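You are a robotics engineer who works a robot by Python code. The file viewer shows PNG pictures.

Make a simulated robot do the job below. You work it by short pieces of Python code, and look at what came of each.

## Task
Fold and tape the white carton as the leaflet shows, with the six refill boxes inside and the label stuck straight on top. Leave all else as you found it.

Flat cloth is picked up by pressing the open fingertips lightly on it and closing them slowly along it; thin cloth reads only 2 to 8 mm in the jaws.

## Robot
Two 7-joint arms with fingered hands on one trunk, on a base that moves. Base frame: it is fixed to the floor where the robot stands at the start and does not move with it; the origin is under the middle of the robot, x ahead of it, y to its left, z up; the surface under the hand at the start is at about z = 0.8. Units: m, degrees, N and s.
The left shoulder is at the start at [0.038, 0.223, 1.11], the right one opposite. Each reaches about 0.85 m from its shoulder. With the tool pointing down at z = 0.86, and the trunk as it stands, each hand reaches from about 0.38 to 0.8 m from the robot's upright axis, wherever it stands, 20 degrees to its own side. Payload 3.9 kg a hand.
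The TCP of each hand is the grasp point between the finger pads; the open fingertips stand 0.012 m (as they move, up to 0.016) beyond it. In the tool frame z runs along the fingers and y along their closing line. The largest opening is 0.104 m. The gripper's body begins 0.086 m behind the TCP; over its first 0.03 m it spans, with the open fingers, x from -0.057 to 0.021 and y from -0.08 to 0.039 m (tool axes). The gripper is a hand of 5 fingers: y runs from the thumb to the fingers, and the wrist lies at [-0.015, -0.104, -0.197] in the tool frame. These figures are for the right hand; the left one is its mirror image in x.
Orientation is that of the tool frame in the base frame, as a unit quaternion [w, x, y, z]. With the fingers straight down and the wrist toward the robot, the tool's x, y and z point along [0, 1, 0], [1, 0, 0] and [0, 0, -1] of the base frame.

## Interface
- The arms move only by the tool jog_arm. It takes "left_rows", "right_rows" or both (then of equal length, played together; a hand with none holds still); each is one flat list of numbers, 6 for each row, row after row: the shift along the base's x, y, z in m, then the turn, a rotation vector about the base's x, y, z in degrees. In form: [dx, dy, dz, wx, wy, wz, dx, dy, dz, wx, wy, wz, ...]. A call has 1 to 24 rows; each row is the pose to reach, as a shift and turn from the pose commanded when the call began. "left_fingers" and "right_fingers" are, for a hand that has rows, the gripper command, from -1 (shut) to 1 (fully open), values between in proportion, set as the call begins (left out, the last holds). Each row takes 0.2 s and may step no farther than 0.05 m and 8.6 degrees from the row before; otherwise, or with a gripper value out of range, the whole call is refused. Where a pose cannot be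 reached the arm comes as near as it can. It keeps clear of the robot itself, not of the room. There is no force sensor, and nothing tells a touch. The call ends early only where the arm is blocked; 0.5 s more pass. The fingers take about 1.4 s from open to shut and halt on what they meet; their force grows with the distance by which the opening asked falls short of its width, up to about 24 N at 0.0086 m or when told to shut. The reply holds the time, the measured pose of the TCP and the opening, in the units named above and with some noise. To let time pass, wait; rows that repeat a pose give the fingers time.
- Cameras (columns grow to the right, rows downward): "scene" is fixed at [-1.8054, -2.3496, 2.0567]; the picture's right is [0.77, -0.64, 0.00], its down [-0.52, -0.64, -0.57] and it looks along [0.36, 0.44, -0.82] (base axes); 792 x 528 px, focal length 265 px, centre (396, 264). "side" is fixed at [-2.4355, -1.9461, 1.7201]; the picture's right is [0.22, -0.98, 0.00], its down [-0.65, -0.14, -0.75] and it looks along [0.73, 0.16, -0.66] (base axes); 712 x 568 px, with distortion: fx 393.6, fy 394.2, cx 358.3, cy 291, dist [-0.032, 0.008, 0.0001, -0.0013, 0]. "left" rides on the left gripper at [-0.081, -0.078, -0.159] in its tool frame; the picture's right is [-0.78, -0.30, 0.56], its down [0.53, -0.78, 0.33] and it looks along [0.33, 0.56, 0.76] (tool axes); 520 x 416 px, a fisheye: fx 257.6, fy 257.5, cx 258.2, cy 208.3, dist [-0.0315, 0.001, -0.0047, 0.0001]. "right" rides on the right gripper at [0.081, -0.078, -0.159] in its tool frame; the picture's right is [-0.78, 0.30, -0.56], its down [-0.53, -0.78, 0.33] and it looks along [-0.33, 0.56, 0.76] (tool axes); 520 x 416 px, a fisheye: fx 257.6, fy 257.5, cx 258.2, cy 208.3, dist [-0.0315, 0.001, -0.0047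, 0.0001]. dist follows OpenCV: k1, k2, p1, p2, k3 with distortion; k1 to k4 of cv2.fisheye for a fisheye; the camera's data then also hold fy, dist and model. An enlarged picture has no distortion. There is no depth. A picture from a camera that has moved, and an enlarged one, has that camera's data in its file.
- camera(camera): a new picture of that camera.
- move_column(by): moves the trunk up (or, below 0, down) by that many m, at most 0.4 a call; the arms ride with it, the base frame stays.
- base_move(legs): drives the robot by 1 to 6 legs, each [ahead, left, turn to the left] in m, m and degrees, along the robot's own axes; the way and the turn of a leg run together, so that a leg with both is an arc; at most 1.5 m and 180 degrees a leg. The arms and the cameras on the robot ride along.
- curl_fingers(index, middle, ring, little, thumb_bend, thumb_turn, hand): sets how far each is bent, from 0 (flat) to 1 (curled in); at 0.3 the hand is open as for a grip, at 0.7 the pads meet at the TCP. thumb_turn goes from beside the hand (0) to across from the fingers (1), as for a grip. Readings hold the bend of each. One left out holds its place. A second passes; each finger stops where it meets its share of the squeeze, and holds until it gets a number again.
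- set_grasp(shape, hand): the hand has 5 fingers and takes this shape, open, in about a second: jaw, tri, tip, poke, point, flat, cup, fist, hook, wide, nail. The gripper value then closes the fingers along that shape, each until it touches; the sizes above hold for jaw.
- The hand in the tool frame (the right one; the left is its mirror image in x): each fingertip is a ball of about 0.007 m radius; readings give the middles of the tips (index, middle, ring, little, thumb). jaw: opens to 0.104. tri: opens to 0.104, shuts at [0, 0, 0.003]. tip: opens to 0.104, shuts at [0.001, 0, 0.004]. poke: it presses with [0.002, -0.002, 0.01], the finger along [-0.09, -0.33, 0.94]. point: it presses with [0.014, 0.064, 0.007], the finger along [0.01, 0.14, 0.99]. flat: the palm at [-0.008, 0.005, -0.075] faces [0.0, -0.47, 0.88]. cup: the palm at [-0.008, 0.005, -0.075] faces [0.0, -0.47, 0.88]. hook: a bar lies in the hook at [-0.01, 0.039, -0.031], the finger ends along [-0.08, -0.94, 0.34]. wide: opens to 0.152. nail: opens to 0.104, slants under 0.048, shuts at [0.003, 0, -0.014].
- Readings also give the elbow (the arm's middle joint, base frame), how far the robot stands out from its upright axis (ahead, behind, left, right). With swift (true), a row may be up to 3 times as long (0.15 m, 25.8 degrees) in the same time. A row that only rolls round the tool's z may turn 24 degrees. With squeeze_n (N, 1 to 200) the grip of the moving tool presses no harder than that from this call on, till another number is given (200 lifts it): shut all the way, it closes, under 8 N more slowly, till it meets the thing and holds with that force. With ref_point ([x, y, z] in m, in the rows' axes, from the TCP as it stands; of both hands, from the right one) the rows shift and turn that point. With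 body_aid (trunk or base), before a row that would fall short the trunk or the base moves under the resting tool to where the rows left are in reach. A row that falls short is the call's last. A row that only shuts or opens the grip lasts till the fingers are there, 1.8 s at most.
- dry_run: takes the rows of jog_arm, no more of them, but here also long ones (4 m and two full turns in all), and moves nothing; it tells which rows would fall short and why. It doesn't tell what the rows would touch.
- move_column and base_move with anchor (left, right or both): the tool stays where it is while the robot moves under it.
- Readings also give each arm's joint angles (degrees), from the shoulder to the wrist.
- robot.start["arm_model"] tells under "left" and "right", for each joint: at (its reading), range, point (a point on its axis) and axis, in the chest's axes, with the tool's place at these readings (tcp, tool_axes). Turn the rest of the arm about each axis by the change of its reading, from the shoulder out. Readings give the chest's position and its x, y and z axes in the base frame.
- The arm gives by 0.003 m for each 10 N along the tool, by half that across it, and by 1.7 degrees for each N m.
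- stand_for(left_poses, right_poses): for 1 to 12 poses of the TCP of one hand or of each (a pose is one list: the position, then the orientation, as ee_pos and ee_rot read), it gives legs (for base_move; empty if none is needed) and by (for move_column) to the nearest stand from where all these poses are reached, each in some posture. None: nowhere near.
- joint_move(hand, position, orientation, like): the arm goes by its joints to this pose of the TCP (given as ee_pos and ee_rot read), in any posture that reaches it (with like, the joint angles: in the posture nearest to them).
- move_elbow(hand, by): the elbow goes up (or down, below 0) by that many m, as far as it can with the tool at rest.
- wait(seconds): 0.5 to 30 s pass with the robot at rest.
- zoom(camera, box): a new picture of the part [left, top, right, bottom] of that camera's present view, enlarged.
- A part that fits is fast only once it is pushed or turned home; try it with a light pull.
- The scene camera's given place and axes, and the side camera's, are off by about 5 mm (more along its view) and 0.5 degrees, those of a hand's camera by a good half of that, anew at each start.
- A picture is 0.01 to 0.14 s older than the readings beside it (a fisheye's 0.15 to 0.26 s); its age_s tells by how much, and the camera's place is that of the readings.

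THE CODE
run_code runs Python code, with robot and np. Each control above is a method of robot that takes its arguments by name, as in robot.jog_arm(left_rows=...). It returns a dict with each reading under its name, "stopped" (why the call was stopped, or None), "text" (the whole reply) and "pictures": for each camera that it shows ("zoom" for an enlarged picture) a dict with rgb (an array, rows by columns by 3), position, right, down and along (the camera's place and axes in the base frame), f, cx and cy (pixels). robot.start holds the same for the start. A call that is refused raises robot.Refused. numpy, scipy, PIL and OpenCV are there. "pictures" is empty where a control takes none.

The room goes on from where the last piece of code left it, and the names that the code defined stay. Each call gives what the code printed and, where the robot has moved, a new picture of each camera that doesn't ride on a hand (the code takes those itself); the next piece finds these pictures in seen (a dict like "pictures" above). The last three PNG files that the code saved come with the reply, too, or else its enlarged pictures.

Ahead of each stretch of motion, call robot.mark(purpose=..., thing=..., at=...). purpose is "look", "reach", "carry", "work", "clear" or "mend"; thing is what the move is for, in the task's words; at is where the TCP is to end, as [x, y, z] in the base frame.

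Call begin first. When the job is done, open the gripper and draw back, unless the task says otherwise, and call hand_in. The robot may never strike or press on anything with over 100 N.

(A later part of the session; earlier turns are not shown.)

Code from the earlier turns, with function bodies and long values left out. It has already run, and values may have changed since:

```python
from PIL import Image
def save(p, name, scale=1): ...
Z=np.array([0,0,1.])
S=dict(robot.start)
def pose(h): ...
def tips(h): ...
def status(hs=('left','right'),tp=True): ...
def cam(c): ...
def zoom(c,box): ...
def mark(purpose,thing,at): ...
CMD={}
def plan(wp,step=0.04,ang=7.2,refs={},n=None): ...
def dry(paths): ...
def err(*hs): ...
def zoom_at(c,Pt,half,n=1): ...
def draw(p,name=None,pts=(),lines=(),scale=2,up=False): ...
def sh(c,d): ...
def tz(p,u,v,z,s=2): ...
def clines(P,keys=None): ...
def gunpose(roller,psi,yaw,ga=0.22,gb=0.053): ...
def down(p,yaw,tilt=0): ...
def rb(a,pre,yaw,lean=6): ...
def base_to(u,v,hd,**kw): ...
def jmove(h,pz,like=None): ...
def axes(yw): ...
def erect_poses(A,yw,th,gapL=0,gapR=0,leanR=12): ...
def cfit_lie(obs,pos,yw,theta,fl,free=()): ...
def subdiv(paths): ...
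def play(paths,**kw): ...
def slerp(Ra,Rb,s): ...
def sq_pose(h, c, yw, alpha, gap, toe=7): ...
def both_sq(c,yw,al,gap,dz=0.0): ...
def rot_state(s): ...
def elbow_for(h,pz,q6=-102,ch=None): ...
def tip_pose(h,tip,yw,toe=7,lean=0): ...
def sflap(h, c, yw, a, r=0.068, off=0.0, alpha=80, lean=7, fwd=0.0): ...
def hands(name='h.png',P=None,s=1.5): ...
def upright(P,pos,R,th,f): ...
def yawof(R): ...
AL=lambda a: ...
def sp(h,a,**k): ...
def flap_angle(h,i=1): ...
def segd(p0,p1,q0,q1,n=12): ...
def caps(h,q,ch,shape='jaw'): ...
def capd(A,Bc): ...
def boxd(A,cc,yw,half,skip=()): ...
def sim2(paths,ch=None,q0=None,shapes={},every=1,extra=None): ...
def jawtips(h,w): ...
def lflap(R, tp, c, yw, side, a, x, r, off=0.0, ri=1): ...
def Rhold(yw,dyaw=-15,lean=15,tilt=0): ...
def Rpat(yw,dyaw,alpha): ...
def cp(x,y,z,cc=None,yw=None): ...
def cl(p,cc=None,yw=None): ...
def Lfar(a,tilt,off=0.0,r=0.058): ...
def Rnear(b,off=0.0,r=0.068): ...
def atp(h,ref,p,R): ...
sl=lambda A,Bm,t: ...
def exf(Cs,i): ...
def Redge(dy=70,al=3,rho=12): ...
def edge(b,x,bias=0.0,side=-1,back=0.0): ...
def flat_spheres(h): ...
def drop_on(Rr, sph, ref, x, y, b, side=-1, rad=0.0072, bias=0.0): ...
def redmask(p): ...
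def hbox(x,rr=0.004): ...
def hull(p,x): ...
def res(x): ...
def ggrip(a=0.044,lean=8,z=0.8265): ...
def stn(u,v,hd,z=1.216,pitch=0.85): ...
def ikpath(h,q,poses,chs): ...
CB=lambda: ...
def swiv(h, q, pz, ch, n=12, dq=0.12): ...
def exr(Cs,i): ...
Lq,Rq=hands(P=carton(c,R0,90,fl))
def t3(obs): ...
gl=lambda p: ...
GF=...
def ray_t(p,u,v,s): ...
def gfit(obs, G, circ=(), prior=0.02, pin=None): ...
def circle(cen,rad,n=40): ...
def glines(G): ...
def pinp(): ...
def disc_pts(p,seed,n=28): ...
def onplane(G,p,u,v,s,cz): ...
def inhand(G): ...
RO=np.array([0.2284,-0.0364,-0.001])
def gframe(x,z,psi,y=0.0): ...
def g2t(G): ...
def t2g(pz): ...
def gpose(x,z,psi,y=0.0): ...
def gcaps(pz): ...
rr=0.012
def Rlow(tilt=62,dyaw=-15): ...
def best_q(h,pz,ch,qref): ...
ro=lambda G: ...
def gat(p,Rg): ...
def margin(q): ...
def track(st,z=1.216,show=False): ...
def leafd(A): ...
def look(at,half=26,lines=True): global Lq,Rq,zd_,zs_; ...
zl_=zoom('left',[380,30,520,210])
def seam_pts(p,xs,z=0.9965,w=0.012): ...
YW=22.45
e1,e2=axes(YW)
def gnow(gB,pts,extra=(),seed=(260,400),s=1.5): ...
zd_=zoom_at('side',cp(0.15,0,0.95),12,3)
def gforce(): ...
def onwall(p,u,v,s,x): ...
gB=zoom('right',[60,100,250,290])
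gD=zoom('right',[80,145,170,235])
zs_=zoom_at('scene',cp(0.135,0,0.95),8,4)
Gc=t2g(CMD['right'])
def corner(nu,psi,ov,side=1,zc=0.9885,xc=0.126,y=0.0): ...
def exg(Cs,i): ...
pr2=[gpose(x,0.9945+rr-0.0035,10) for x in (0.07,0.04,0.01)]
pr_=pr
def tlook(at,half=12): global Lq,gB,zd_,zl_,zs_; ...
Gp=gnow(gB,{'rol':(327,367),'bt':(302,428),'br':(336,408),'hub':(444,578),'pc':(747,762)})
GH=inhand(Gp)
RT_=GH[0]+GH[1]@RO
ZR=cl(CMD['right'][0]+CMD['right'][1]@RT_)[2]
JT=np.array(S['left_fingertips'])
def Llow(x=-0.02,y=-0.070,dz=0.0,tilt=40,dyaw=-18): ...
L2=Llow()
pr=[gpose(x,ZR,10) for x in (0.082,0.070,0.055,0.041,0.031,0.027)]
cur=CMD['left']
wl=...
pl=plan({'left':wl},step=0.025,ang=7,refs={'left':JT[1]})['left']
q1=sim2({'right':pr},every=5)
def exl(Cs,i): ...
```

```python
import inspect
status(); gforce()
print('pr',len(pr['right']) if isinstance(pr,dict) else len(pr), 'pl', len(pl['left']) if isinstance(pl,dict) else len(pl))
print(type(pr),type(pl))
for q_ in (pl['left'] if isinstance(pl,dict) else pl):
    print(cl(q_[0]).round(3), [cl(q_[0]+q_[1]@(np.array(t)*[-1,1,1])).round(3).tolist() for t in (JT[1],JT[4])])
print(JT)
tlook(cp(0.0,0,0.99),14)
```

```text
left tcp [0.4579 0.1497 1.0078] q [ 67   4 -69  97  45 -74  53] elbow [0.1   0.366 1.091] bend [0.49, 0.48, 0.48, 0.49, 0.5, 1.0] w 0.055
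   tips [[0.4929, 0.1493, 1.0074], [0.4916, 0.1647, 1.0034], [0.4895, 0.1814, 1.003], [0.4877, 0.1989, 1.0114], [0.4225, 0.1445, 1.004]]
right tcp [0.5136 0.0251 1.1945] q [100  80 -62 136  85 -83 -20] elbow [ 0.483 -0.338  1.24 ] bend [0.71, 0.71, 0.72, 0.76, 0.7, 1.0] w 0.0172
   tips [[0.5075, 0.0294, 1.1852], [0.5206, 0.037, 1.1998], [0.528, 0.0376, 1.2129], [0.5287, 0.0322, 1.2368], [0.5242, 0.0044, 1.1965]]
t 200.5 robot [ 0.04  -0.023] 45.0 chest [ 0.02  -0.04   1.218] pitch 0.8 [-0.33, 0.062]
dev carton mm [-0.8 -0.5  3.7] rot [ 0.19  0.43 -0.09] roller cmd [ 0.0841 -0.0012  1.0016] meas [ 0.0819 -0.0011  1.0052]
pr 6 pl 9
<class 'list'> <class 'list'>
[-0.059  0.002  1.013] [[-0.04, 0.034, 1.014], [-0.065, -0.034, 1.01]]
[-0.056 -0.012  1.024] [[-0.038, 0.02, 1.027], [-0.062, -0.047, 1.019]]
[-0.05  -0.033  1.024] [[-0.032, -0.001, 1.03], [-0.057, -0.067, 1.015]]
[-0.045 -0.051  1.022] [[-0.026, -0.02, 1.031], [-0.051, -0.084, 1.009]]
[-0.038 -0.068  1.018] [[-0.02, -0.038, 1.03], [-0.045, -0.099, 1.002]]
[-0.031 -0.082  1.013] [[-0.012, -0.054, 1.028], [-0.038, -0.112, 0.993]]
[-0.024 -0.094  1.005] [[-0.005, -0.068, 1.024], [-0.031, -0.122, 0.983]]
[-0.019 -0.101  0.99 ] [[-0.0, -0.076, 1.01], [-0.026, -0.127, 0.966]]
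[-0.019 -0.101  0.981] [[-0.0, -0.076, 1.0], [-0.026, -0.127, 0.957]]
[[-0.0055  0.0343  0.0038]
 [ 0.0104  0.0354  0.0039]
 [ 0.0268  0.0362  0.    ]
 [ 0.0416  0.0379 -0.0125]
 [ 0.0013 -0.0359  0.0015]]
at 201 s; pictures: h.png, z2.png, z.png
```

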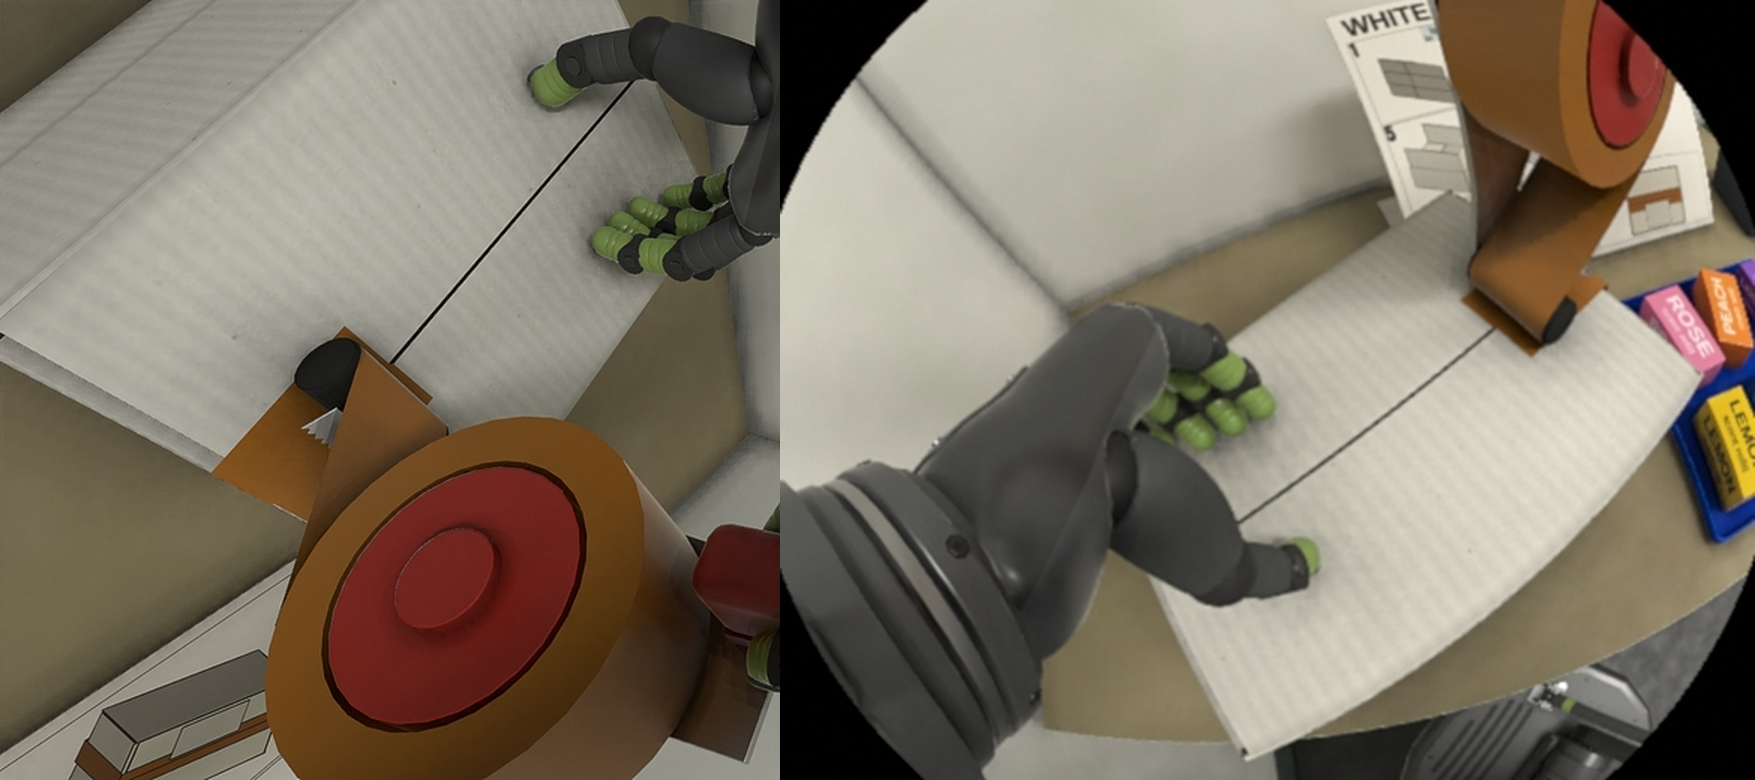

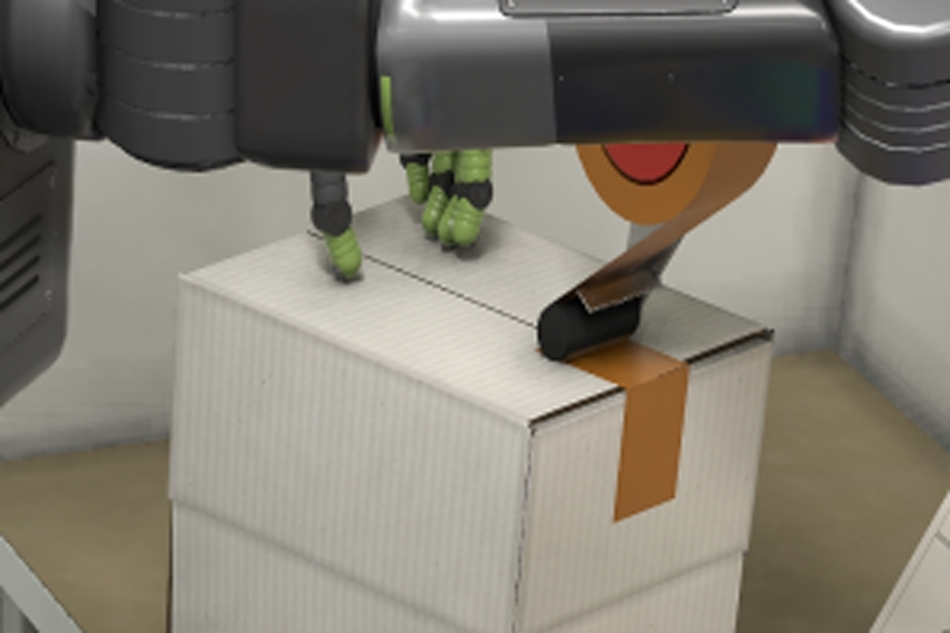

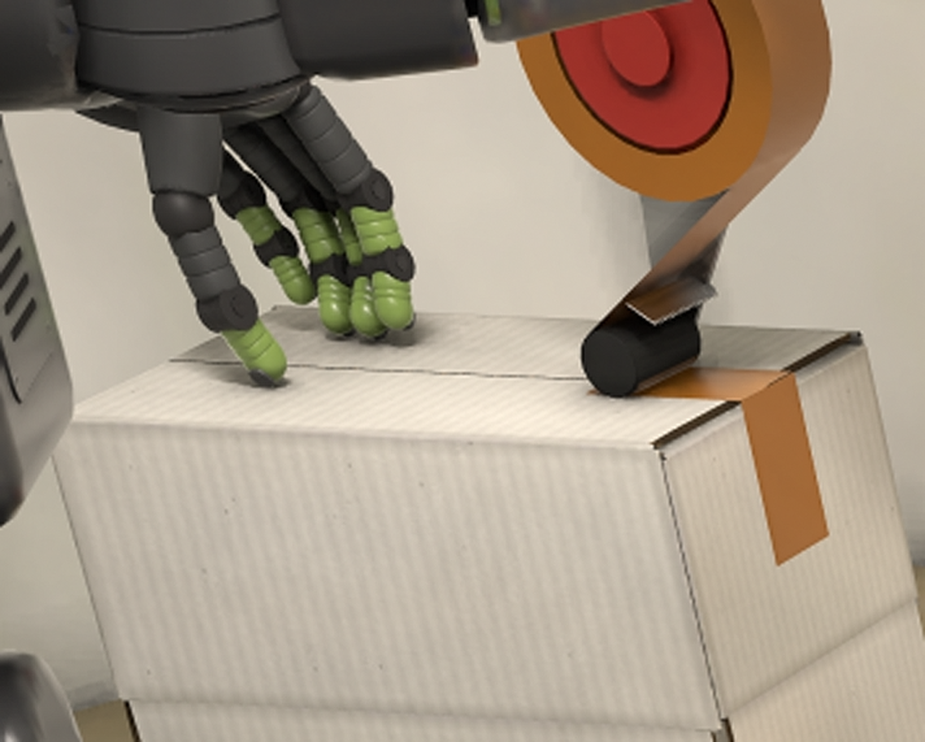

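```python
for q_ in pr: print(cl(q_[0]+q_[1]@RT_).round(4))
mark('work','tape along the bottom seam',pr[-1][0])
r=play({'right':pr}); print(r['stopped']); gforce()
tlook(cp(0.0,0,0.99),14)
```

```text
[ 0.082  -0.      1.0016]
[ 0.07   -0.      1.0016]
[ 0.055  -0.      1.0016]
[0.041  0.     1.0016]
[0.031  0.     1.0016]
[0.027  0.     1.0016]
None
dev carton mm [-2.7 -1.3  3.6] rot [0.23 0.51 0.1 ] roller cmd [0.027  0.     1.0016] meas [ 0.0227 -0.0006  1.0051]
at 202 s; pictures: scene, side, h.png, z2.png, z.png
```

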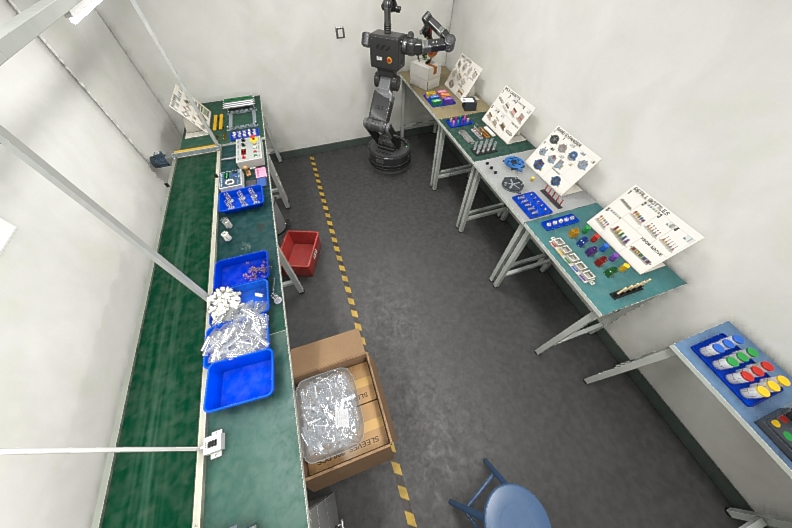

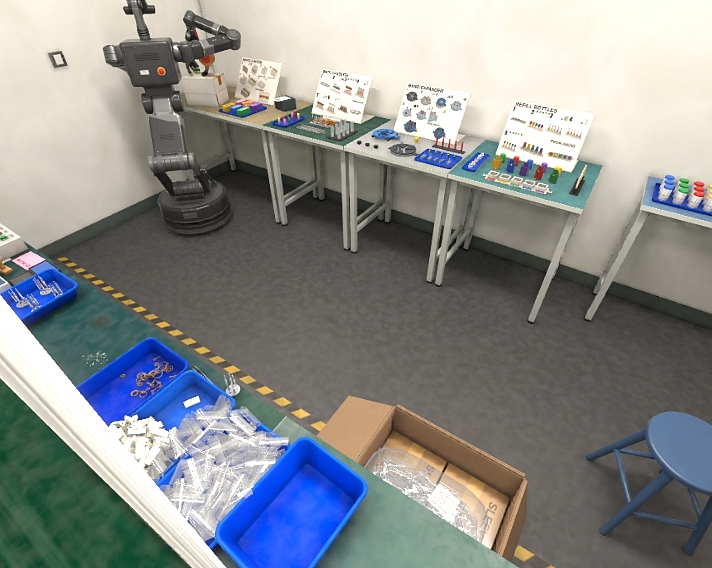

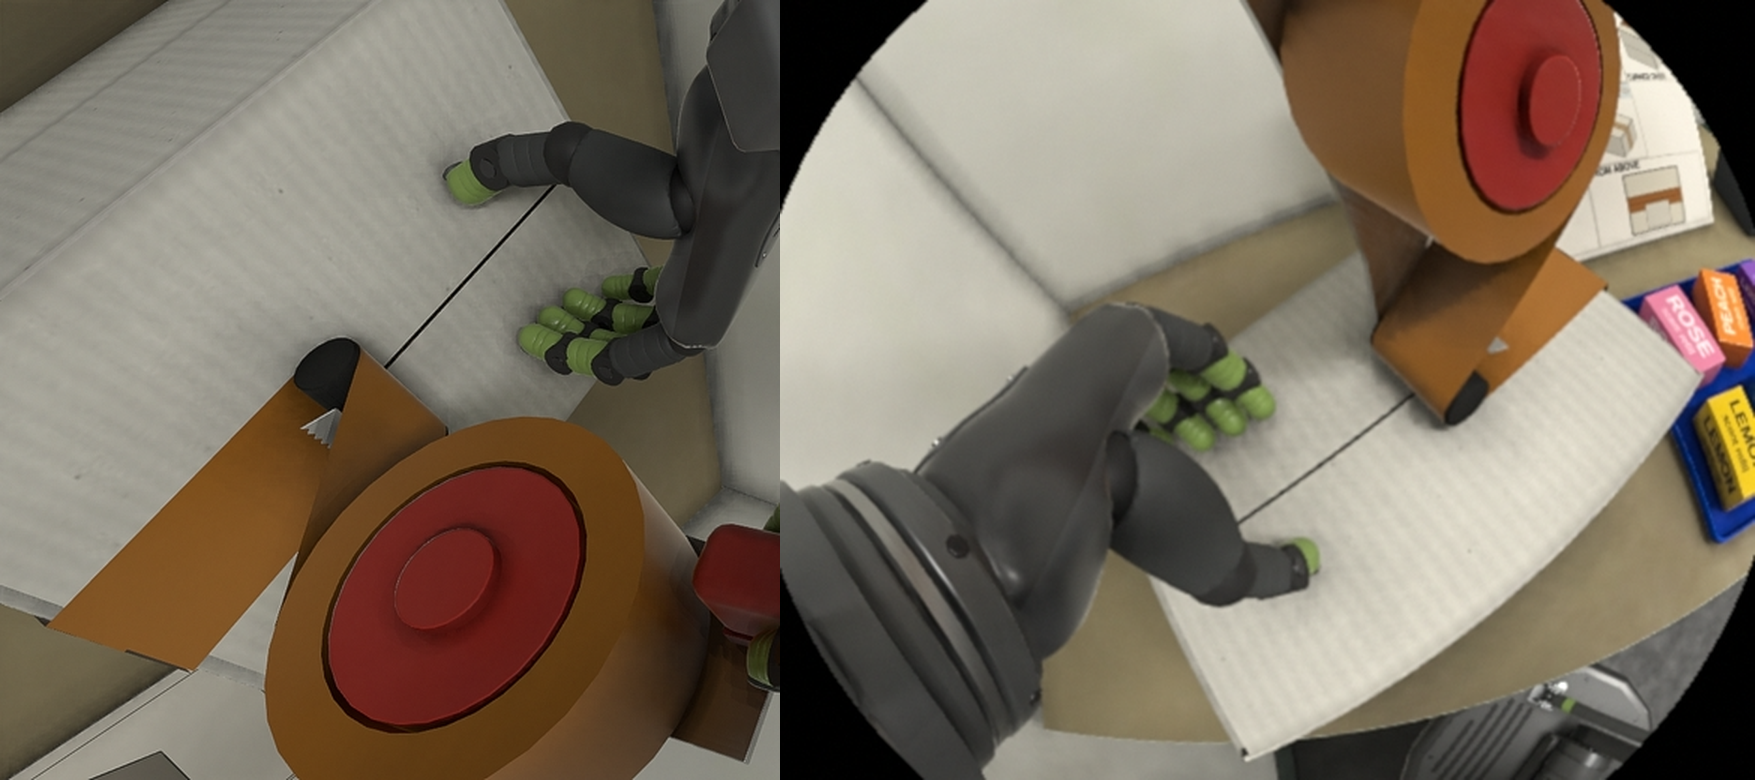

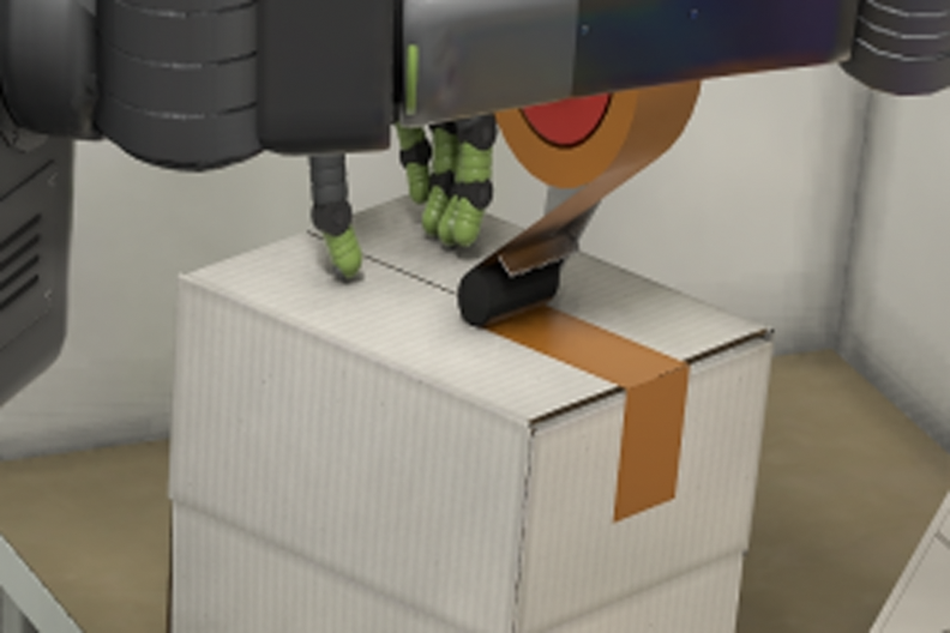

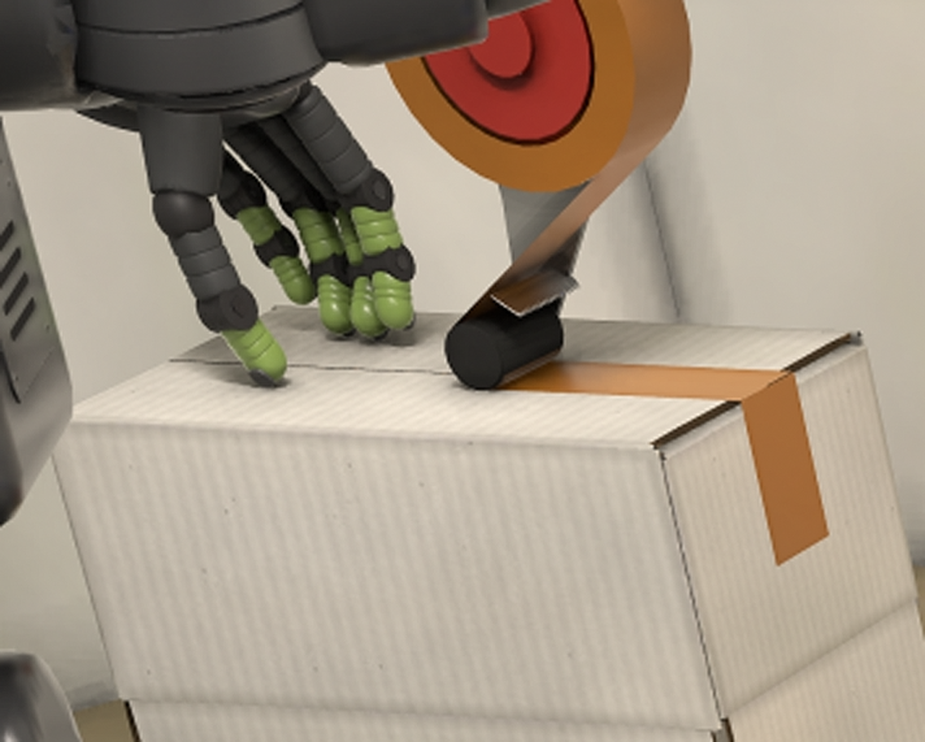

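```python
pl2=[]
for i,q_ in enumerate(pl):
    dz=[0,0,0.003,0.006,0.007,0.006,0.003,0,0][i]
    pl2.append(sh(q_,[0,0,dz]))
for q_ in pl2: print(cl(q_[0]).round(3), [cl(q_[0]+q_[1]@np.array(t)).round(3).tolist() for t in (JT[0],JT[1],JT[2],JT[3],JT[4])])
Gc=gcaps(pose('right'))
sim2({'left':pl2},extra=lambda Cs,i:(capd(Cs['left'],Gc),boxd(Cs['left'],cp(0,0,0.897),YW,np.array([0.132,0.093,0.097]),skip=('fing',))))
```

```text
[-0.059  0.002  1.013] [[-0.045, 0.034, 1.013], [-0.06, 0.038, 1.009], [-0.076, 0.043, 1.008], [-0.093, 0.048, 1.016], [-0.067, -0.033, 1.009]]
[-0.056 -0.012  1.024] [[-0.042, 0.02, 1.026], [-0.057, 0.025, 1.022], [-0.073, 0.029, 1.022], [-0.09, 0.034, 1.03], [-0.065, -0.047, 1.019]]
[-0.05  -0.033  1.027] [[-0.037, -0.001, 1.032], [-0.051, 0.004, 1.029], [-0.068, 0.008, 1.029], [-0.084, 0.012, 1.039], [-0.059, -0.067, 1.018]]
[-0.045 -0.051  1.028] [[-0.031, -0.02, 1.036], [-0.046, -0.015, 1.033], [-0.062, -0.01, 1.035], [-0.078, -0.008, 1.045], [-0.053, -0.084, 1.015]]
[-0.038 -0.068  1.025] [[-0.024, -0.038, 1.037], [-0.039, -0.032, 1.035], [-0.055, -0.028, 1.037], [-0.072, -0.026, 1.047], [-0.047, -0.098, 1.009]]
[-0.031 -0.082  1.019] [[-0.017, -0.053, 1.033], [-0.032, -0.048, 1.033], [-0.048, -0.044, 1.035], [-0.064, -0.044, 1.046], [-0.04, -0.111, 0.999]]
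[-0.024 -0.094  1.008] [[-0.01, -0.067, 1.026], [-0.025, -0.062, 1.026], [-0.041, -0.058, 1.029], [-0.057, -0.059, 1.04], [-0.033, -0.121, 0.986]]
[-0.019 -0.101  0.99 ] [[-0.005, -0.076, 1.009], [-0.02, -0.07, 1.01], [-0.036, -0.067, 1.013], [-0.052, -0.069, 1.024], [-0.029, -0.126, 0.966]]
[-0.019 -0.101  0.981] [[-0.005, -0.076, 1.0], [-0.02, -0.07, 1.0], [-0.036, -0.067, 1.004], [-0.052, -0.069, 1.015], [-0.029, -0.126, 0.957]]
0 l [ 67   4 -69  97  46 -73  53] e0.000 el[0.1  0.36 1.09]  | 0.035 cam-palm ((np.float64(0.06), 'palm', 'roll'), (0.01, 'thumb'))
1 l [ 67   5 -69 102  43 -75  56] e0.000 el[0.1  0.37 1.09]  | 0.046 cam-palm ((np.float64(0.053), 'palm', 'roll'), (0.02, 'thumb'))
2 l [ 66   6 -72 110  34 -76  61] e0.000 el[0.09 0.37 1.09]  | 0.063 palm-fing ((np.float64(0.047), 'palm', 'roll'), (0.018, 'thumb'))
3 l [ 64   7 -75 117  24 -77  65] e0.000 el[0.08 0.37 1.08]  | 0.067 palm-fing ((np.float64(0.045), 'fing', 'neck'), (0.015, 'thumb'))
4 l [ 62   8 -79 122  14 -78  68] e0.000 el[0.08 0.37 1.06]  | 0.079 palm-fing ((np.float64(0.045), 'fing', 'neck'), (0.01, 'thumb'))
5 l [ 59   7 -85 125   2 -79  70] e0.000 el[0.07 0.36 1.05]  | 0.096 palm-fing ((np.float64(0.047), 'fing', 'neck'), (0.011, 'thumb'))
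6 l [ 56   7 -90 126 -11 -79  72] e0.000 el[0.06 0.35 1.03]  | 0.117 palm-fing ((np.float64(0.051), 'fing', 'neck'), (0.019, 'thumb'))
7 l [ 53   8 -95 125 -20 -78  74] e0.000 el[0.05 0.35 1.02]  | 0.135 cam-upper ((np.float64(0.052), 'fing', 'roller'), (0.025, 'thumb'))
8 l [ 53   8 -96 124 -21 -77  74] e0.000 el[0.05 0.35 1.01]  | 0.142 cam-upper ((np.float64(0.05), 'fing', 'roller'), (0.025, 'thumb'))
at 202 s; pictures: none, as the robot has not moved
```

```python
mark('work','steady the carton beside the seam',pl2[-1][0])
r=play({'left':pl2}); print(r['stopped']); gforce(); status()
print('left dev',(pose('left')[0]-CMD['left'][0]).round(4), cl(tips('left')).round(4).tolist())
tlook(cp(0.0,0,0.99),14)
```

```text
None
dev carton mm [-2.6 -1.2  3.7] rot [0.14 0.76 0.06] roller cmd [0.027  0.     1.0016] meas [ 0.0219 -0.0008  1.0051]
left tcp [0.3782 0.0735 0.9813] q [ 53   8 -96 125 -21 -78  75] elbow [0.051 0.35  1.017] bend [0.49, 0.48, 0.48, 0.49, 0.5, 1.0] w 0.0554
   tips [[0.4073, 0.0703, 1.0005], [0.4069, 0.0863, 1.0011], [0.4041, 0.1023, 1.0042], [0.3957, 0.1167, 1.0152], [0.3528, 0.0718, 0.9555]]
right tcp [0.4911 0.0818 1.1944] q [101  66 -64 134  80 -86 -13] elbow [ 0.512 -0.272  1.247] bend [0.71, 0.71, 0.72, 0.76, 0.7, 1.0] w 0.0172
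   tips [[0.4849, 0.0859, 1.1851], [0.4977, 0.094, 1.1996], [0.5051, 0.0949, 1.2127], [0.5061, 0.0897, 1.2366], [0.5024, 0.0615, 1.1965]]
t 205.1 robot [ 0.04  -0.023] 45.0 chest [ 0.021 -0.041  1.217] pitch 0.8 [-0.33, 0.062]
left dev [-0.0008  0.0002  0.0006] [[-0.0058, -0.0764, 1.0005], [-0.0207, -0.0707, 1.0011], [-0.0365, -0.0671, 1.0042], [-0.053, -0.0694, 1.0152], [-0.0279, -0.1262, 0.9555]]
at 205 s; pictures: scene, side, h.png, z2.png, z.png
```

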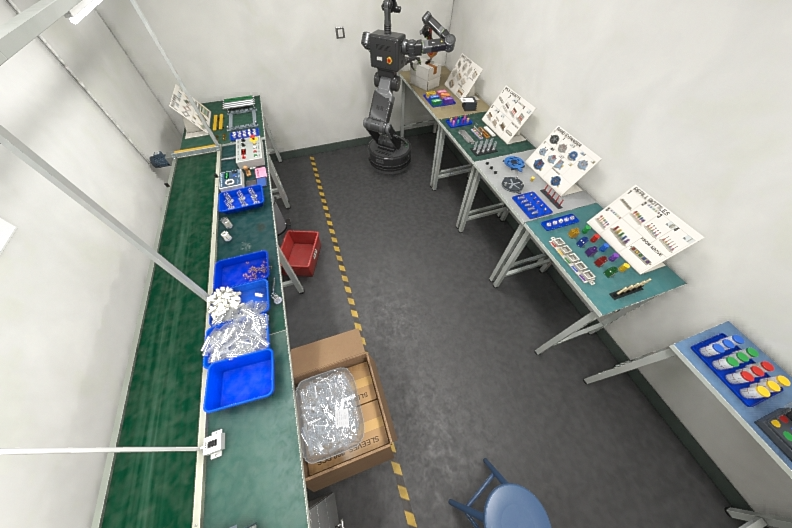

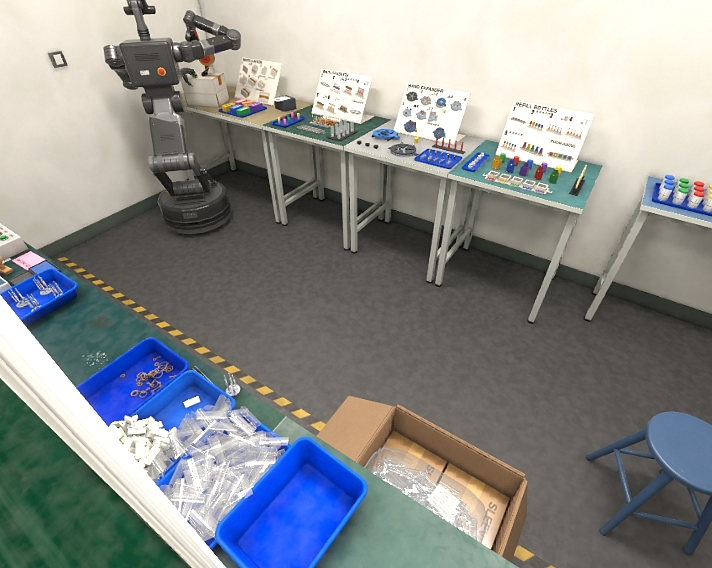

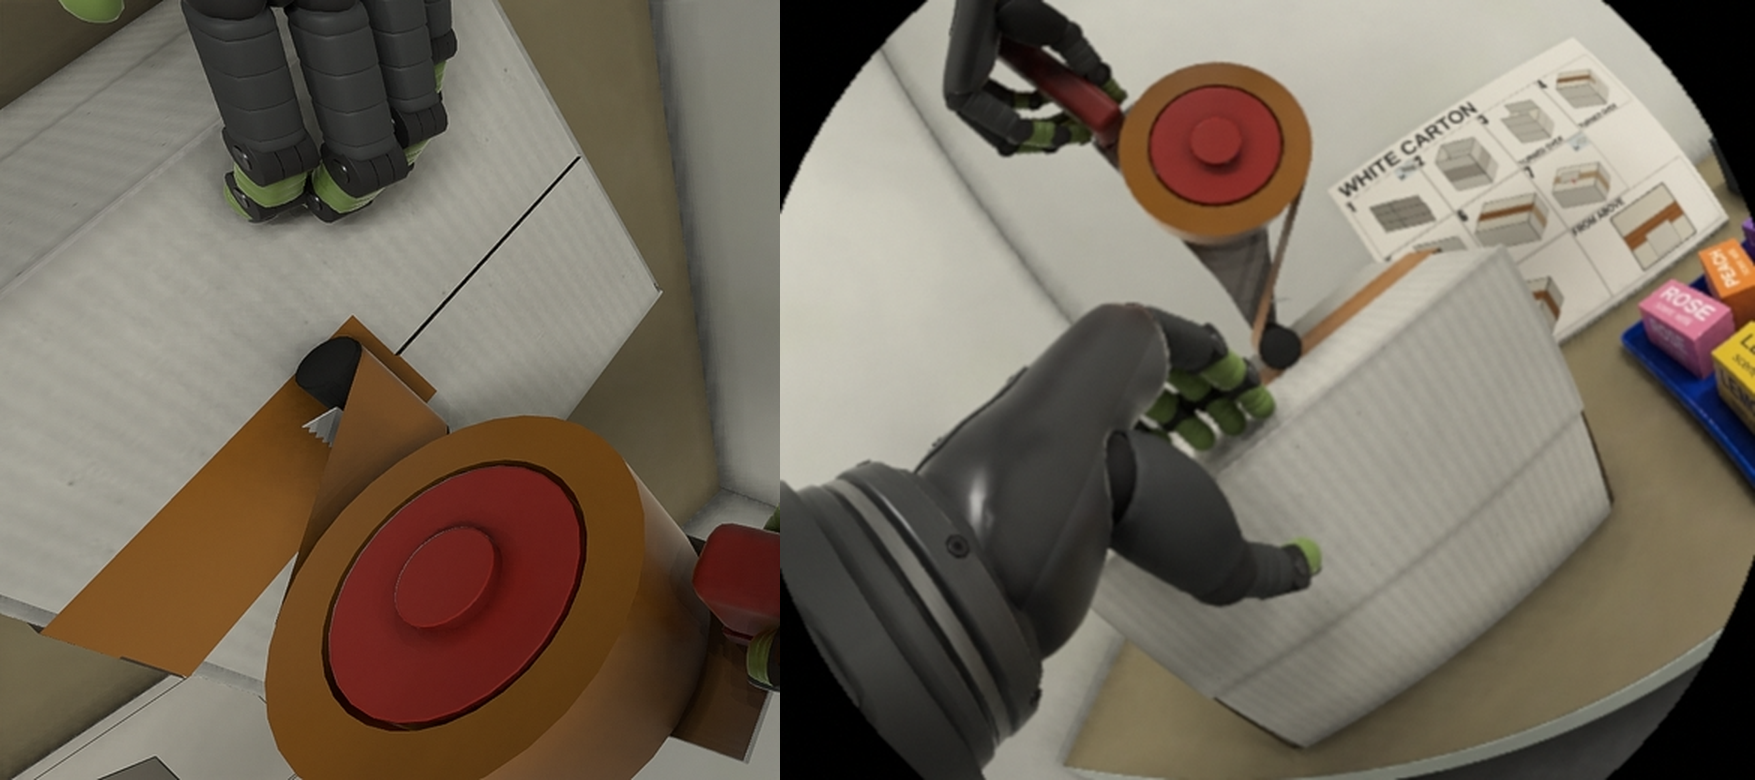

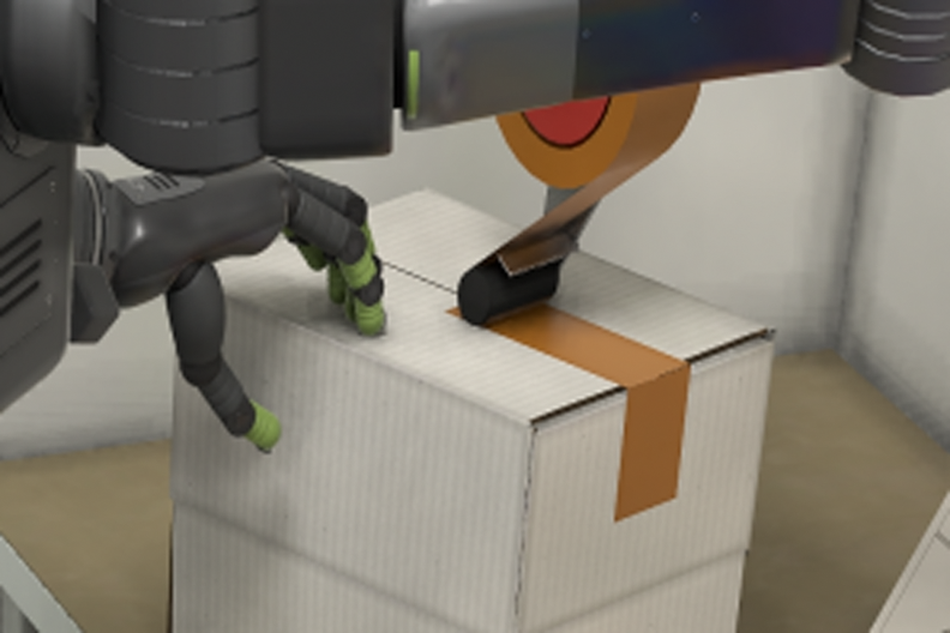

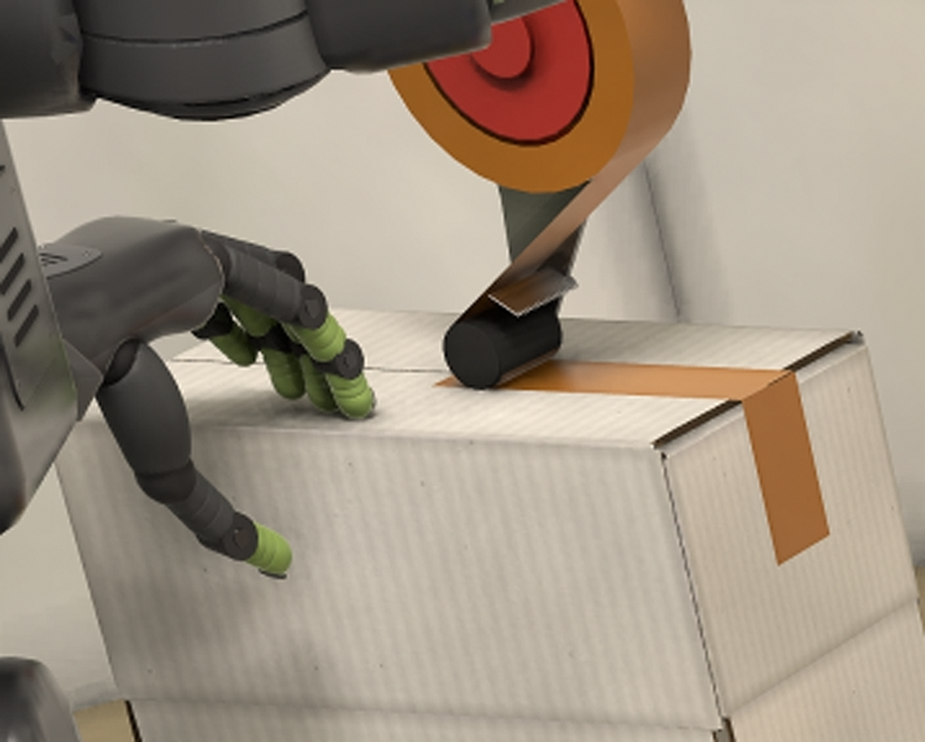

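```python
print(GF, RO, rr)
def gclear(G):
    # clearance of gun parts to the carton in the x-z section
    def d(p):
        l=cl(p); dx=abs(l[0])-0.132; dz=l[2]-0.9945
        return np.hypot(max(dx,0),max(dz,0))+min(max(dx,dz),0)
    P=lambda k:G[0]+G[1]@GF[k]
    return dict(roll=round(d(G[0]+G[1]@(GF['hub']*[1,1,0]))-0.055,4),blade=round(d(P('bt')),4),bz=round(0.9945-cl(P('bt'))[2],4),roller=round(d(ro(G))-rr,4))
for dep in (0.05,0.06,0.07,0.08):
    for psi in (55,50,45,40,35,30):
        G=gframe(-(0.132+rr-0.002),0.9945-dep,psi,-0.002); print(dep,psi,gclear(G))
```

```text
{'rol': array([ 0.2284, -0.0364,  0.0238]), 'bt': array([ 0.2167, -0.0102,  0.0242]), 'br': array([ 0.2081, -0.0195,  0.0246]), 'hub': array([0.1242, 0.025 , 0.0273]), 'bb': array([ 0.2162, -0.0102, -0.026 ]), 'pc': array([ 0.05  ,  0.0392, -0.028 ])} [ 0.2284 -0.0364 -0.001 ] 0.012
0.05 55 {'roll': np.float64(0.03), 'blade': np.float64(0.0046), 'bz': np.float64(0.0218), 'roller': np.float64(-0.002)}
0.05 50 {'roll': np.float64(0.0264), 'blade': np.float64(0.0021), 'bz': np.float64(0.0224), 'roller': np.float64(-0.002)}
0.05 45 {'roll': np.float64(0.0233), 'blade': np.float64(-0.0003), 'bz': np.float64(0.0232), 'roller': np.float64(-0.002)}
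0.05 40 {'roll': np.float64(0.0205), 'blade': np.float64(-0.0025), 'bz': np.float64(0.0242), 'roller': np.float64(-0.002)}
0.05 35 {'roll': np.float64(0.0182), 'blade': np.float64(-0.0048), 'bz': np.float64(0.0254), 'roller': np.float64(-0.002)}
0.05 30 {'roll': np.float64(0.0165), 'blade': np.float64(-0.0068), 'bz': np.float64(0.0268), 'roller': np.float64(-0.002)}
0.06 55 {'roll': np.float64(0.0232), 'blade': np.float64(0.0046), 'bz': np.float64(0.0318), 'roller': np.float64(-0.002)}
0.06 50 {'roll': np.float64(0.0188), 'blade': np.float64(0.0021), 'bz': np.float64(0.0324), 'roller': np.float64(-0.002)}
0.06 45 {'roll': np.float64(0.0149), 'blade': np.float64(-0.0003), 'bz': np.float64(0.0332), 'roller': np.float64(-0.002)}
0.06 40 {'roll': np.float64(0.0114), 'blade': np.float64(-0.0025), 'bz': np.float64(0.0342), 'roller': np.float64(-0.002)}
0.06 35 {'roll': np.float64(0.0086), 'blade': np.float64(-0.0048), 'bz': np.float64(0.0354), 'roller': np.float64(-0.002)}
0.06 30 {'roll': np.float64(0.0066), 'blade': np.float64(-0.0068), 'bz': np.float64(0.0368), 'roller': np.float64(-0.002)}
0.07 55 {'roll': np.float64(0.0173), 'blade': np.float64(0.0046), 'bz': np.float64(0.0418), 'roller': np.float64(-0.002)}
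0.07 50 {'roll': np.float64(0.0119), 'blade': np.float64(0.0021), 'bz': np.float64(0.0424), 'roller': np.float64(-0.002)}
0.07 45 {'roll': np.float64(0.007), 'blade': np.float64(-0.0003), 'bz': np.float64(0.0432), 'roller': np.float64(-0.002)}
0.07 40 {'roll': np.float64(0.0027), 'blade': np.float64(-0.0025), 'bz': np.float64(0.0442), 'roller': np.float64(-0.002)}
0.07 35 {'roll': np.float64(-0.0008), 'blade': np.float64(-0.0048), 'bz': np.float64(0.0454), 'roller': np.float64(-0.002)}
0.07 30 {'roll': np.float64(-0.0033), 'blade': np.float64(-0.0068), 'bz': np.float64(0.0468), 'roller': np.float64(-0.002)}
0.08 55 {'roll': np.float64(0.0122), 'blade': np.float64(0.0046), 'bz': np.float64(0.0518), 'roller': np.float64(-0.002)}
0.08 50 {'roll': np.float64(0.0058), 'blade': np.float64(0.0021), 'bz': np.float64(0.0524), 'roller': np.float64(-0.002)}
0.08 45 {'roll': np.float64(-0.0003), 'blade': np.float64(-0.0003), 'bz': np.float64(0.0532), 'roller': np.float64(-0.002)}
0.08 40 {'roll': np.float64(-0.0056), 'blade': np.float64(-0.0025), 'bz': np.float64(0.0542), 'roller': np.float64(-0.002)}
0.08 35 {'roll': np.float64(-0.01), 'blade': np.float64(-0.0048), 'bz': np.float64(0.0554), 'roller': np.float64(-0.002)}
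0.08 30 {'roll': np.float64(-0.0131), 'blade': np.float64(-0.0068), 'bz': np.float64(0.0568), 'roller': np.float64(-0.002)}
at 205 s; pictures: none, as the robot has not moved
```

```python
YS=-0.0015
top=[gpose(x,ZR,psi,YS) for x,psi in ((0.015,11),(-0.005,13),(-0.03,16.5),(-0.055,20),(-0.08,24),(-0.10,27.5),(-0.114,30.5),(-0.122,32.5))]
cor_=[corner(nu,psi,0.004,-1,y=YS) for nu,psi in ((85,35),(66,39),(47,43),(28,47),(10,50),(0,52))]
XW=-(0.132+rr-0.003)
wall=[gpose(XW,0.9945-d,psi,YS) for d,psi in ((0.018,52),(0.032,52),(0.046,51.5),(0.058,51),(0.066,50))]
cut=[gpose(XW,0.9945-0.066,psi,YS) for psi in (46,42,38,34)]
allp=top+cor_+wall+cut
for q_ in allp: print(cl(q_[0]+q_[1]@RT_).round(4),q_[0].round(3),gclear(t2g(q_)))
Lp=sh(CMD['left'],[0,0,-0.003])
sim2({'right':allp,'left':[Lp]*len(allp)},every=2,extra=lambda Cs,i:(capd(Cs['left'],gcaps(allp[i])),'maxv %.3f'%max(max(a[0][1],a[1][1])+a[2] for a in Cs['right'].values())))
r=dry({'right':allp})
```

```text
[ 0.015  -0.0015  1.0016] [0.486 0.093 1.191] {'roll': np.float64(0.0661), 'blade': np.float64(0.0236), 'bz': np.float64(-0.0236), 'roller': np.float64(-0.0049)}
[-0.005  -0.0015  1.0016] [0.476 0.118 1.19 ] {'roll': np.float64(0.0674), 'blade': np.float64(0.0244), 'bz': np.float64(-0.0244), 'roller': np.float64(-0.0049)}
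[-0.03   -0.0015  1.0016] [0.462 0.152 1.189] {'roll': np.float64(0.0694), 'blade': np.float64(0.0257), 'bz': np.float64(-0.0257), 'roller': np.float64(-0.0049)}
[-0.055  -0.0015  1.0016] [0.448 0.185 1.186] {'roll': np.float64(0.071), 'blade': np.float64(0.027), 'bz': np.float64(-0.027), 'roller': np.float64(-0.0049)}
[-0.08   -0.0015  1.0016] [0.434 0.22  1.183] {'roll': np.float64(0.0723), 'blade': np.float64(0.0284), 'bz': np.float64(-0.0284), 'roller': np.float64(-0.0049)}
[-0.1    -0.0015  1.0016] [0.422 0.249 1.179] {'roll': np.float64(0.0729), 'blade': np.float64(0.0296), 'bz': np.float64(-0.0296), 'roller': np.float64(-0.0049)}
[-0.114  -0.0015  1.0016] [0.413 0.27  1.176] {'roll': np.float64(0.073), 'blade': np.float64(0.0305), 'bz': np.float64(-0.0305), 'roller': np.float64(-0.0049)}
[-0.122  -0.0015  1.0016] [0.408 0.283 1.173] {'roll': np.float64(0.073), 'blade': np.float64(0.031), 'bz': np.float64(-0.031), 'roller': np.float64(-0.0049)}
[-0.1272 -0.0015  1.0024] [0.403 0.295 1.17 ] {'roll': np.float64(0.0736), 'blade': np.float64(0.0326), 'bz': np.float64(-0.0326), 'roller': np.float64(-0.0041)}
[-0.1317 -0.0015  1.0013] [0.397 0.31  1.162] {'roll': np.float64(0.0726), 'blade': np.float64(0.0324), 'bz': np.float64(-0.0324), 'roller': np.float64(-0.0052)}
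[-0.1355 -0.0015  0.9987] [0.391 0.323 1.153] {'roll': np.float64(0.0709), 'blade': np.float64(0.0307), 'bz': np.float64(-0.0307), 'roller': np.float64(-0.0065)}
[-0.1384 -0.0015  0.9951] [0.386 0.336 1.141] {'roll': np.float64(0.0684), 'blade': np.float64(0.0277), 'bz': np.float64(-0.0277), 'roller': np.float64(-0.0056)}
[-0.1398 -0.0015  0.9909] [0.383 0.344 1.13 ] {'roll': np.float64(0.0655), 'blade': np.float64(0.024), 'bz': np.float64(-0.024), 'roller': np.float64(-0.0042)}
[-0.14   -0.0015  0.9885] [0.381 0.349 1.123] {'roll': np.float64(0.0637), 'blade': np.float64(0.0219), 'bz': np.float64(-0.0218), 'roller': np.float64(-0.004)}
[-0.141  -0.0015  0.9765] [0.38  0.349 1.111] {'roll': np.float64(0.0535), 'blade': np.float64(0.0101), 'bz': np.float64(-0.0098), 'roller': np.float64(-0.003)}
[-0.141  -0.0015  0.9625] [0.38  0.349 1.097] {'roll': np.float64(0.0416), 'blade': np.float64(0.0021), 'bz': np.float64(0.0042), 'roller': np.float64(-0.003)}
[-0.141  -0.0015  0.9485] [0.381 0.348 1.084] {'roll': np.float64(0.0299), 'blade': np.float64(0.0018), 'bz': np.float64(0.0182), 'roller': np.float64(-0.003)}
[-0.141  -0.0015  0.9365] [0.381 0.347 1.073] {'roll': np.float64(0.0205), 'blade': np.float64(0.0016), 'bz': np.float64(0.0303), 'roller': np.float64(-0.003)}
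[-0.141  -0.0015  0.9285] [0.382 0.345 1.068] {'roll': np.float64(0.0139), 'blade': np.float64(0.0011), 'bz': np.float64(0.0384), 'roller': np.float64(-0.003)}
[-0.141  -0.0015  0.9285] [0.386 0.336 1.076] {'roll': np.float64(0.0103), 'blade': np.float64(-0.0008), 'bz': np.float64(0.039), 'roller': np.float64(-0.003)}
[-0.141  -0.0015  0.9285] [0.39  0.326 1.084] {'roll': np.float64(0.0071), 'blade': np.float64(-0.0026), 'bz': np.float64(0.0398), 'roller': np.float64(-0.003)}
[-0.141  -0.0015  0.9285] [0.394 0.316 1.091] {'roll': np.float64(0.0043), 'blade': np.float64(-0.0044), 'bz': np.float64(0.0406), 'roller': np.float64(-0.003)}
[-0.141  -0.0015  0.9285] [0.399 0.305 1.098] {'roll': np.float64(0.0021), 'blade': np.float64(-0.0062), 'bz': np.float64(0.0416), 'roller': np.float64(-0.003)}
0 r [101  62 -66 133  78 -88 -11] e0.000 el[ 0.52 -0.25  1.25] l [ 53   8 -97 124 -21 -77  75] e0.000 el[0.05 0.35 1.02]  | 0.143 cam-upper ((np.float64(0.045), 'fing', 'roller'), 'maxv 0.156')
2 r [103  46 -71 126  74 -95  -6] e0.000 el[ 0.53 -0.16  1.27] l [ 53   8 -97 124 -21 -77  75] e0.000 el[0.05 0.35 1.02]  | 0.143 cam-upper ((np.float64(0.031), 'fing', 'neck'), 'maxv 0.218')
4 r [ 105   29  -77  113   71 -100   -5] e0.000 el[ 0.51 -0.07  1.29] l [ 53   8 -97 124 -21 -77  75] e0.000 el[0.05 0.35 1.02]  | 0.142 cam-upper ((np.float64(0.041), 'fing', 'neck'), 'maxv 0.293')
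6 r [ 106   16  -81  100   70 -102   -8] e0.000 el[ 0.48 -0.    1.3 ] l [ 53   8 -97 124 -21 -77  75] e0.000 el[0.05 0.35 1.02]  | 0.138 cam-upper ((np.float64(0.062), 'fing', 'neck'), 'maxv 0.348')
8 r [ 106   10  -83   93   70 -103  -11] e0.000 el[0.45 0.03 1.3 ] l [ 53   8 -97 124 -21 -77  75] e0.000 el[0.05 0.35 1.02]  | 0.136 cam-upper ((np.float64(0.073), 'fing', 'neck'), 'maxv 0.376')
10 r [ 105    1  -88   81   70 -104  -16] e0.000 el[0.42 0.07 1.3 ] l [ 53   8 -97 124 -21 -77  75] e0.000 el[0.05 0.35 1.02]  | 0.130 cam-upper ((np.float64(0.082), 'fing', 'neck'), 'maxv 0.409')
12 r [ 104   -7  -92   70   69 -105  -21] e0.000 el[0.39 0.09 1.29] l [ 53   8 -97 124 -21 -77  75] e0.000 el[0.05 0.35 1.02]  | 0.123 cam-upper ((np.float64(0.087), 'fing', 'neck'), 'maxv 0.432')
14 r [ 102   -9  -94   68   69 -105  -22] e0.000 el[0.38 0.1  1.28] l [ 53   8 -97 124 -21 -77  75] e0.000 el[0.05 0.35 1.02]  | 0.119 cam-upper ((np.float64(0.09), 'fing', 'neck'), 'maxv 0.438')
16 r [ 100   -9  -95   69   67 -103  -20] e0.000 el[0.38 0.1  1.26] l [ 53   8 -97 124 -21 -77  75] e0.000 el[0.05 0.35 1.02]  | 0.110 palm-elbow ((np.float64(0.089), 'palm', 'roll'), 'maxv 0.437')
18 r [  98   -7  -96   72   66 -101  -17] e0.000 el[0.39 0.1  1.26] l [ 53   8 -97 124 -21 -77  75] e0.000 el[0.05 0.35 1.02]  | 0.103 palm-elbow ((np.float64(0.086), 'palm', 'roll'), 'maxv 0.433')
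20 r [ 100    1  -92   84   65 -100  -11] e0.000 el[0.43 0.07 1.27] l [ 53   8 -97 124 -21 -77  75] e0.000 el[0.05 0.35 1.02]  | 0.121 palm-upper ((np.float64(0.075), 'palm', 'roll'), 'maxv 0.411')
22 r [100   9 -89  95  64 -97  -6] e0.000 el[0.46 0.03 1.27] l [ 53   8 -97 124 -21 -77  75] e0.000 el[0.05 0.35 1.02]  | 0.127 fore-cam ((np.float64(0.063), 'fing', 'roll'), 'maxv 0.385')
dry: every row is in reach
at 205 s; pictures: scene, side
```

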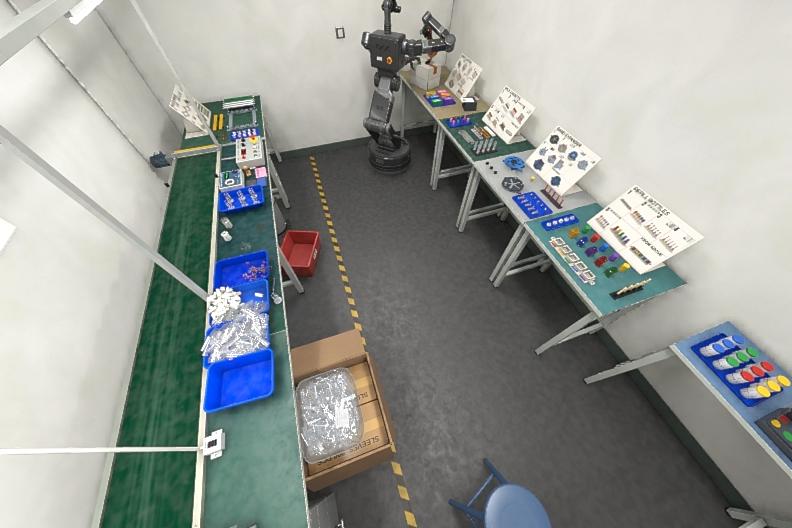

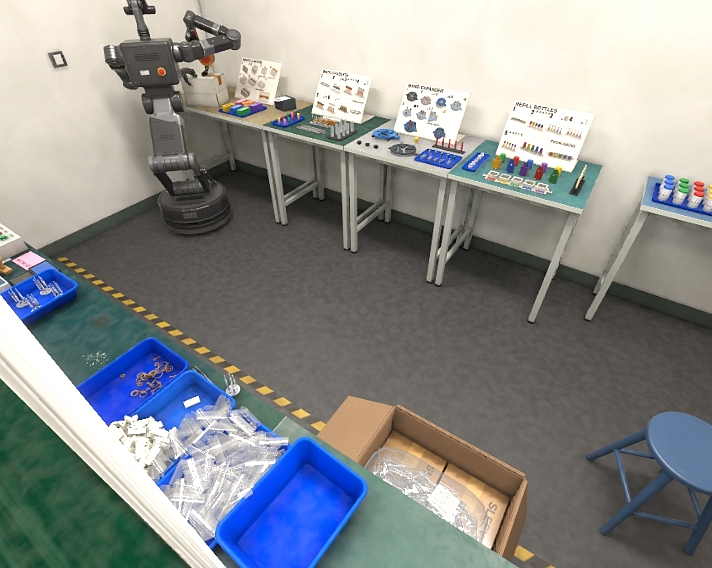

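```python
mark('work','tape along the bottom seam',top[-1][0])
r=play({'right':top,'left':[Lp]*len(top)}); print(r['stopped']); gforce(); status(tp=False)
print('left dev',(pose('left')[0]-CMD['left'][0]).round(4))
tlook(cp(-0.08,0,0.99),14)
```

```text
None
dev carton mm [-2.5 -0.4  2.3] rot [ 0.02 -0.26 -0.2 ] roller cmd [-0.122  -0.0015  1.0016] meas [-0.1238 -0.0021  1.0043]
left tcp [0.3777 0.0743 0.9792] q [ 53   8 -97 125 -22 -78  75] elbow [0.052 0.35  1.017] bend [0.49, 0.48, 0.48, 0.49, 0.5, 1.0] w 0.0559
right tcp [0.4062 0.2855 1.1753] q [ 107   13  -83   97   71 -102   -9] elbow [0.462 0.015 1.307] bend [0.71, 0.71, 0.72, 0.76, 0.7, 1.0] w 0.0172
t 207.2 robot [ 0.04  -0.023] 44.9 chest [ 0.02  -0.038  1.218] pitch 0.9 [-0.33, 0.062]
left dev [-0.0013  0.0011  0.0015]
at 207 s; pictures: scene, side, h.png, z2.png, z.png
```

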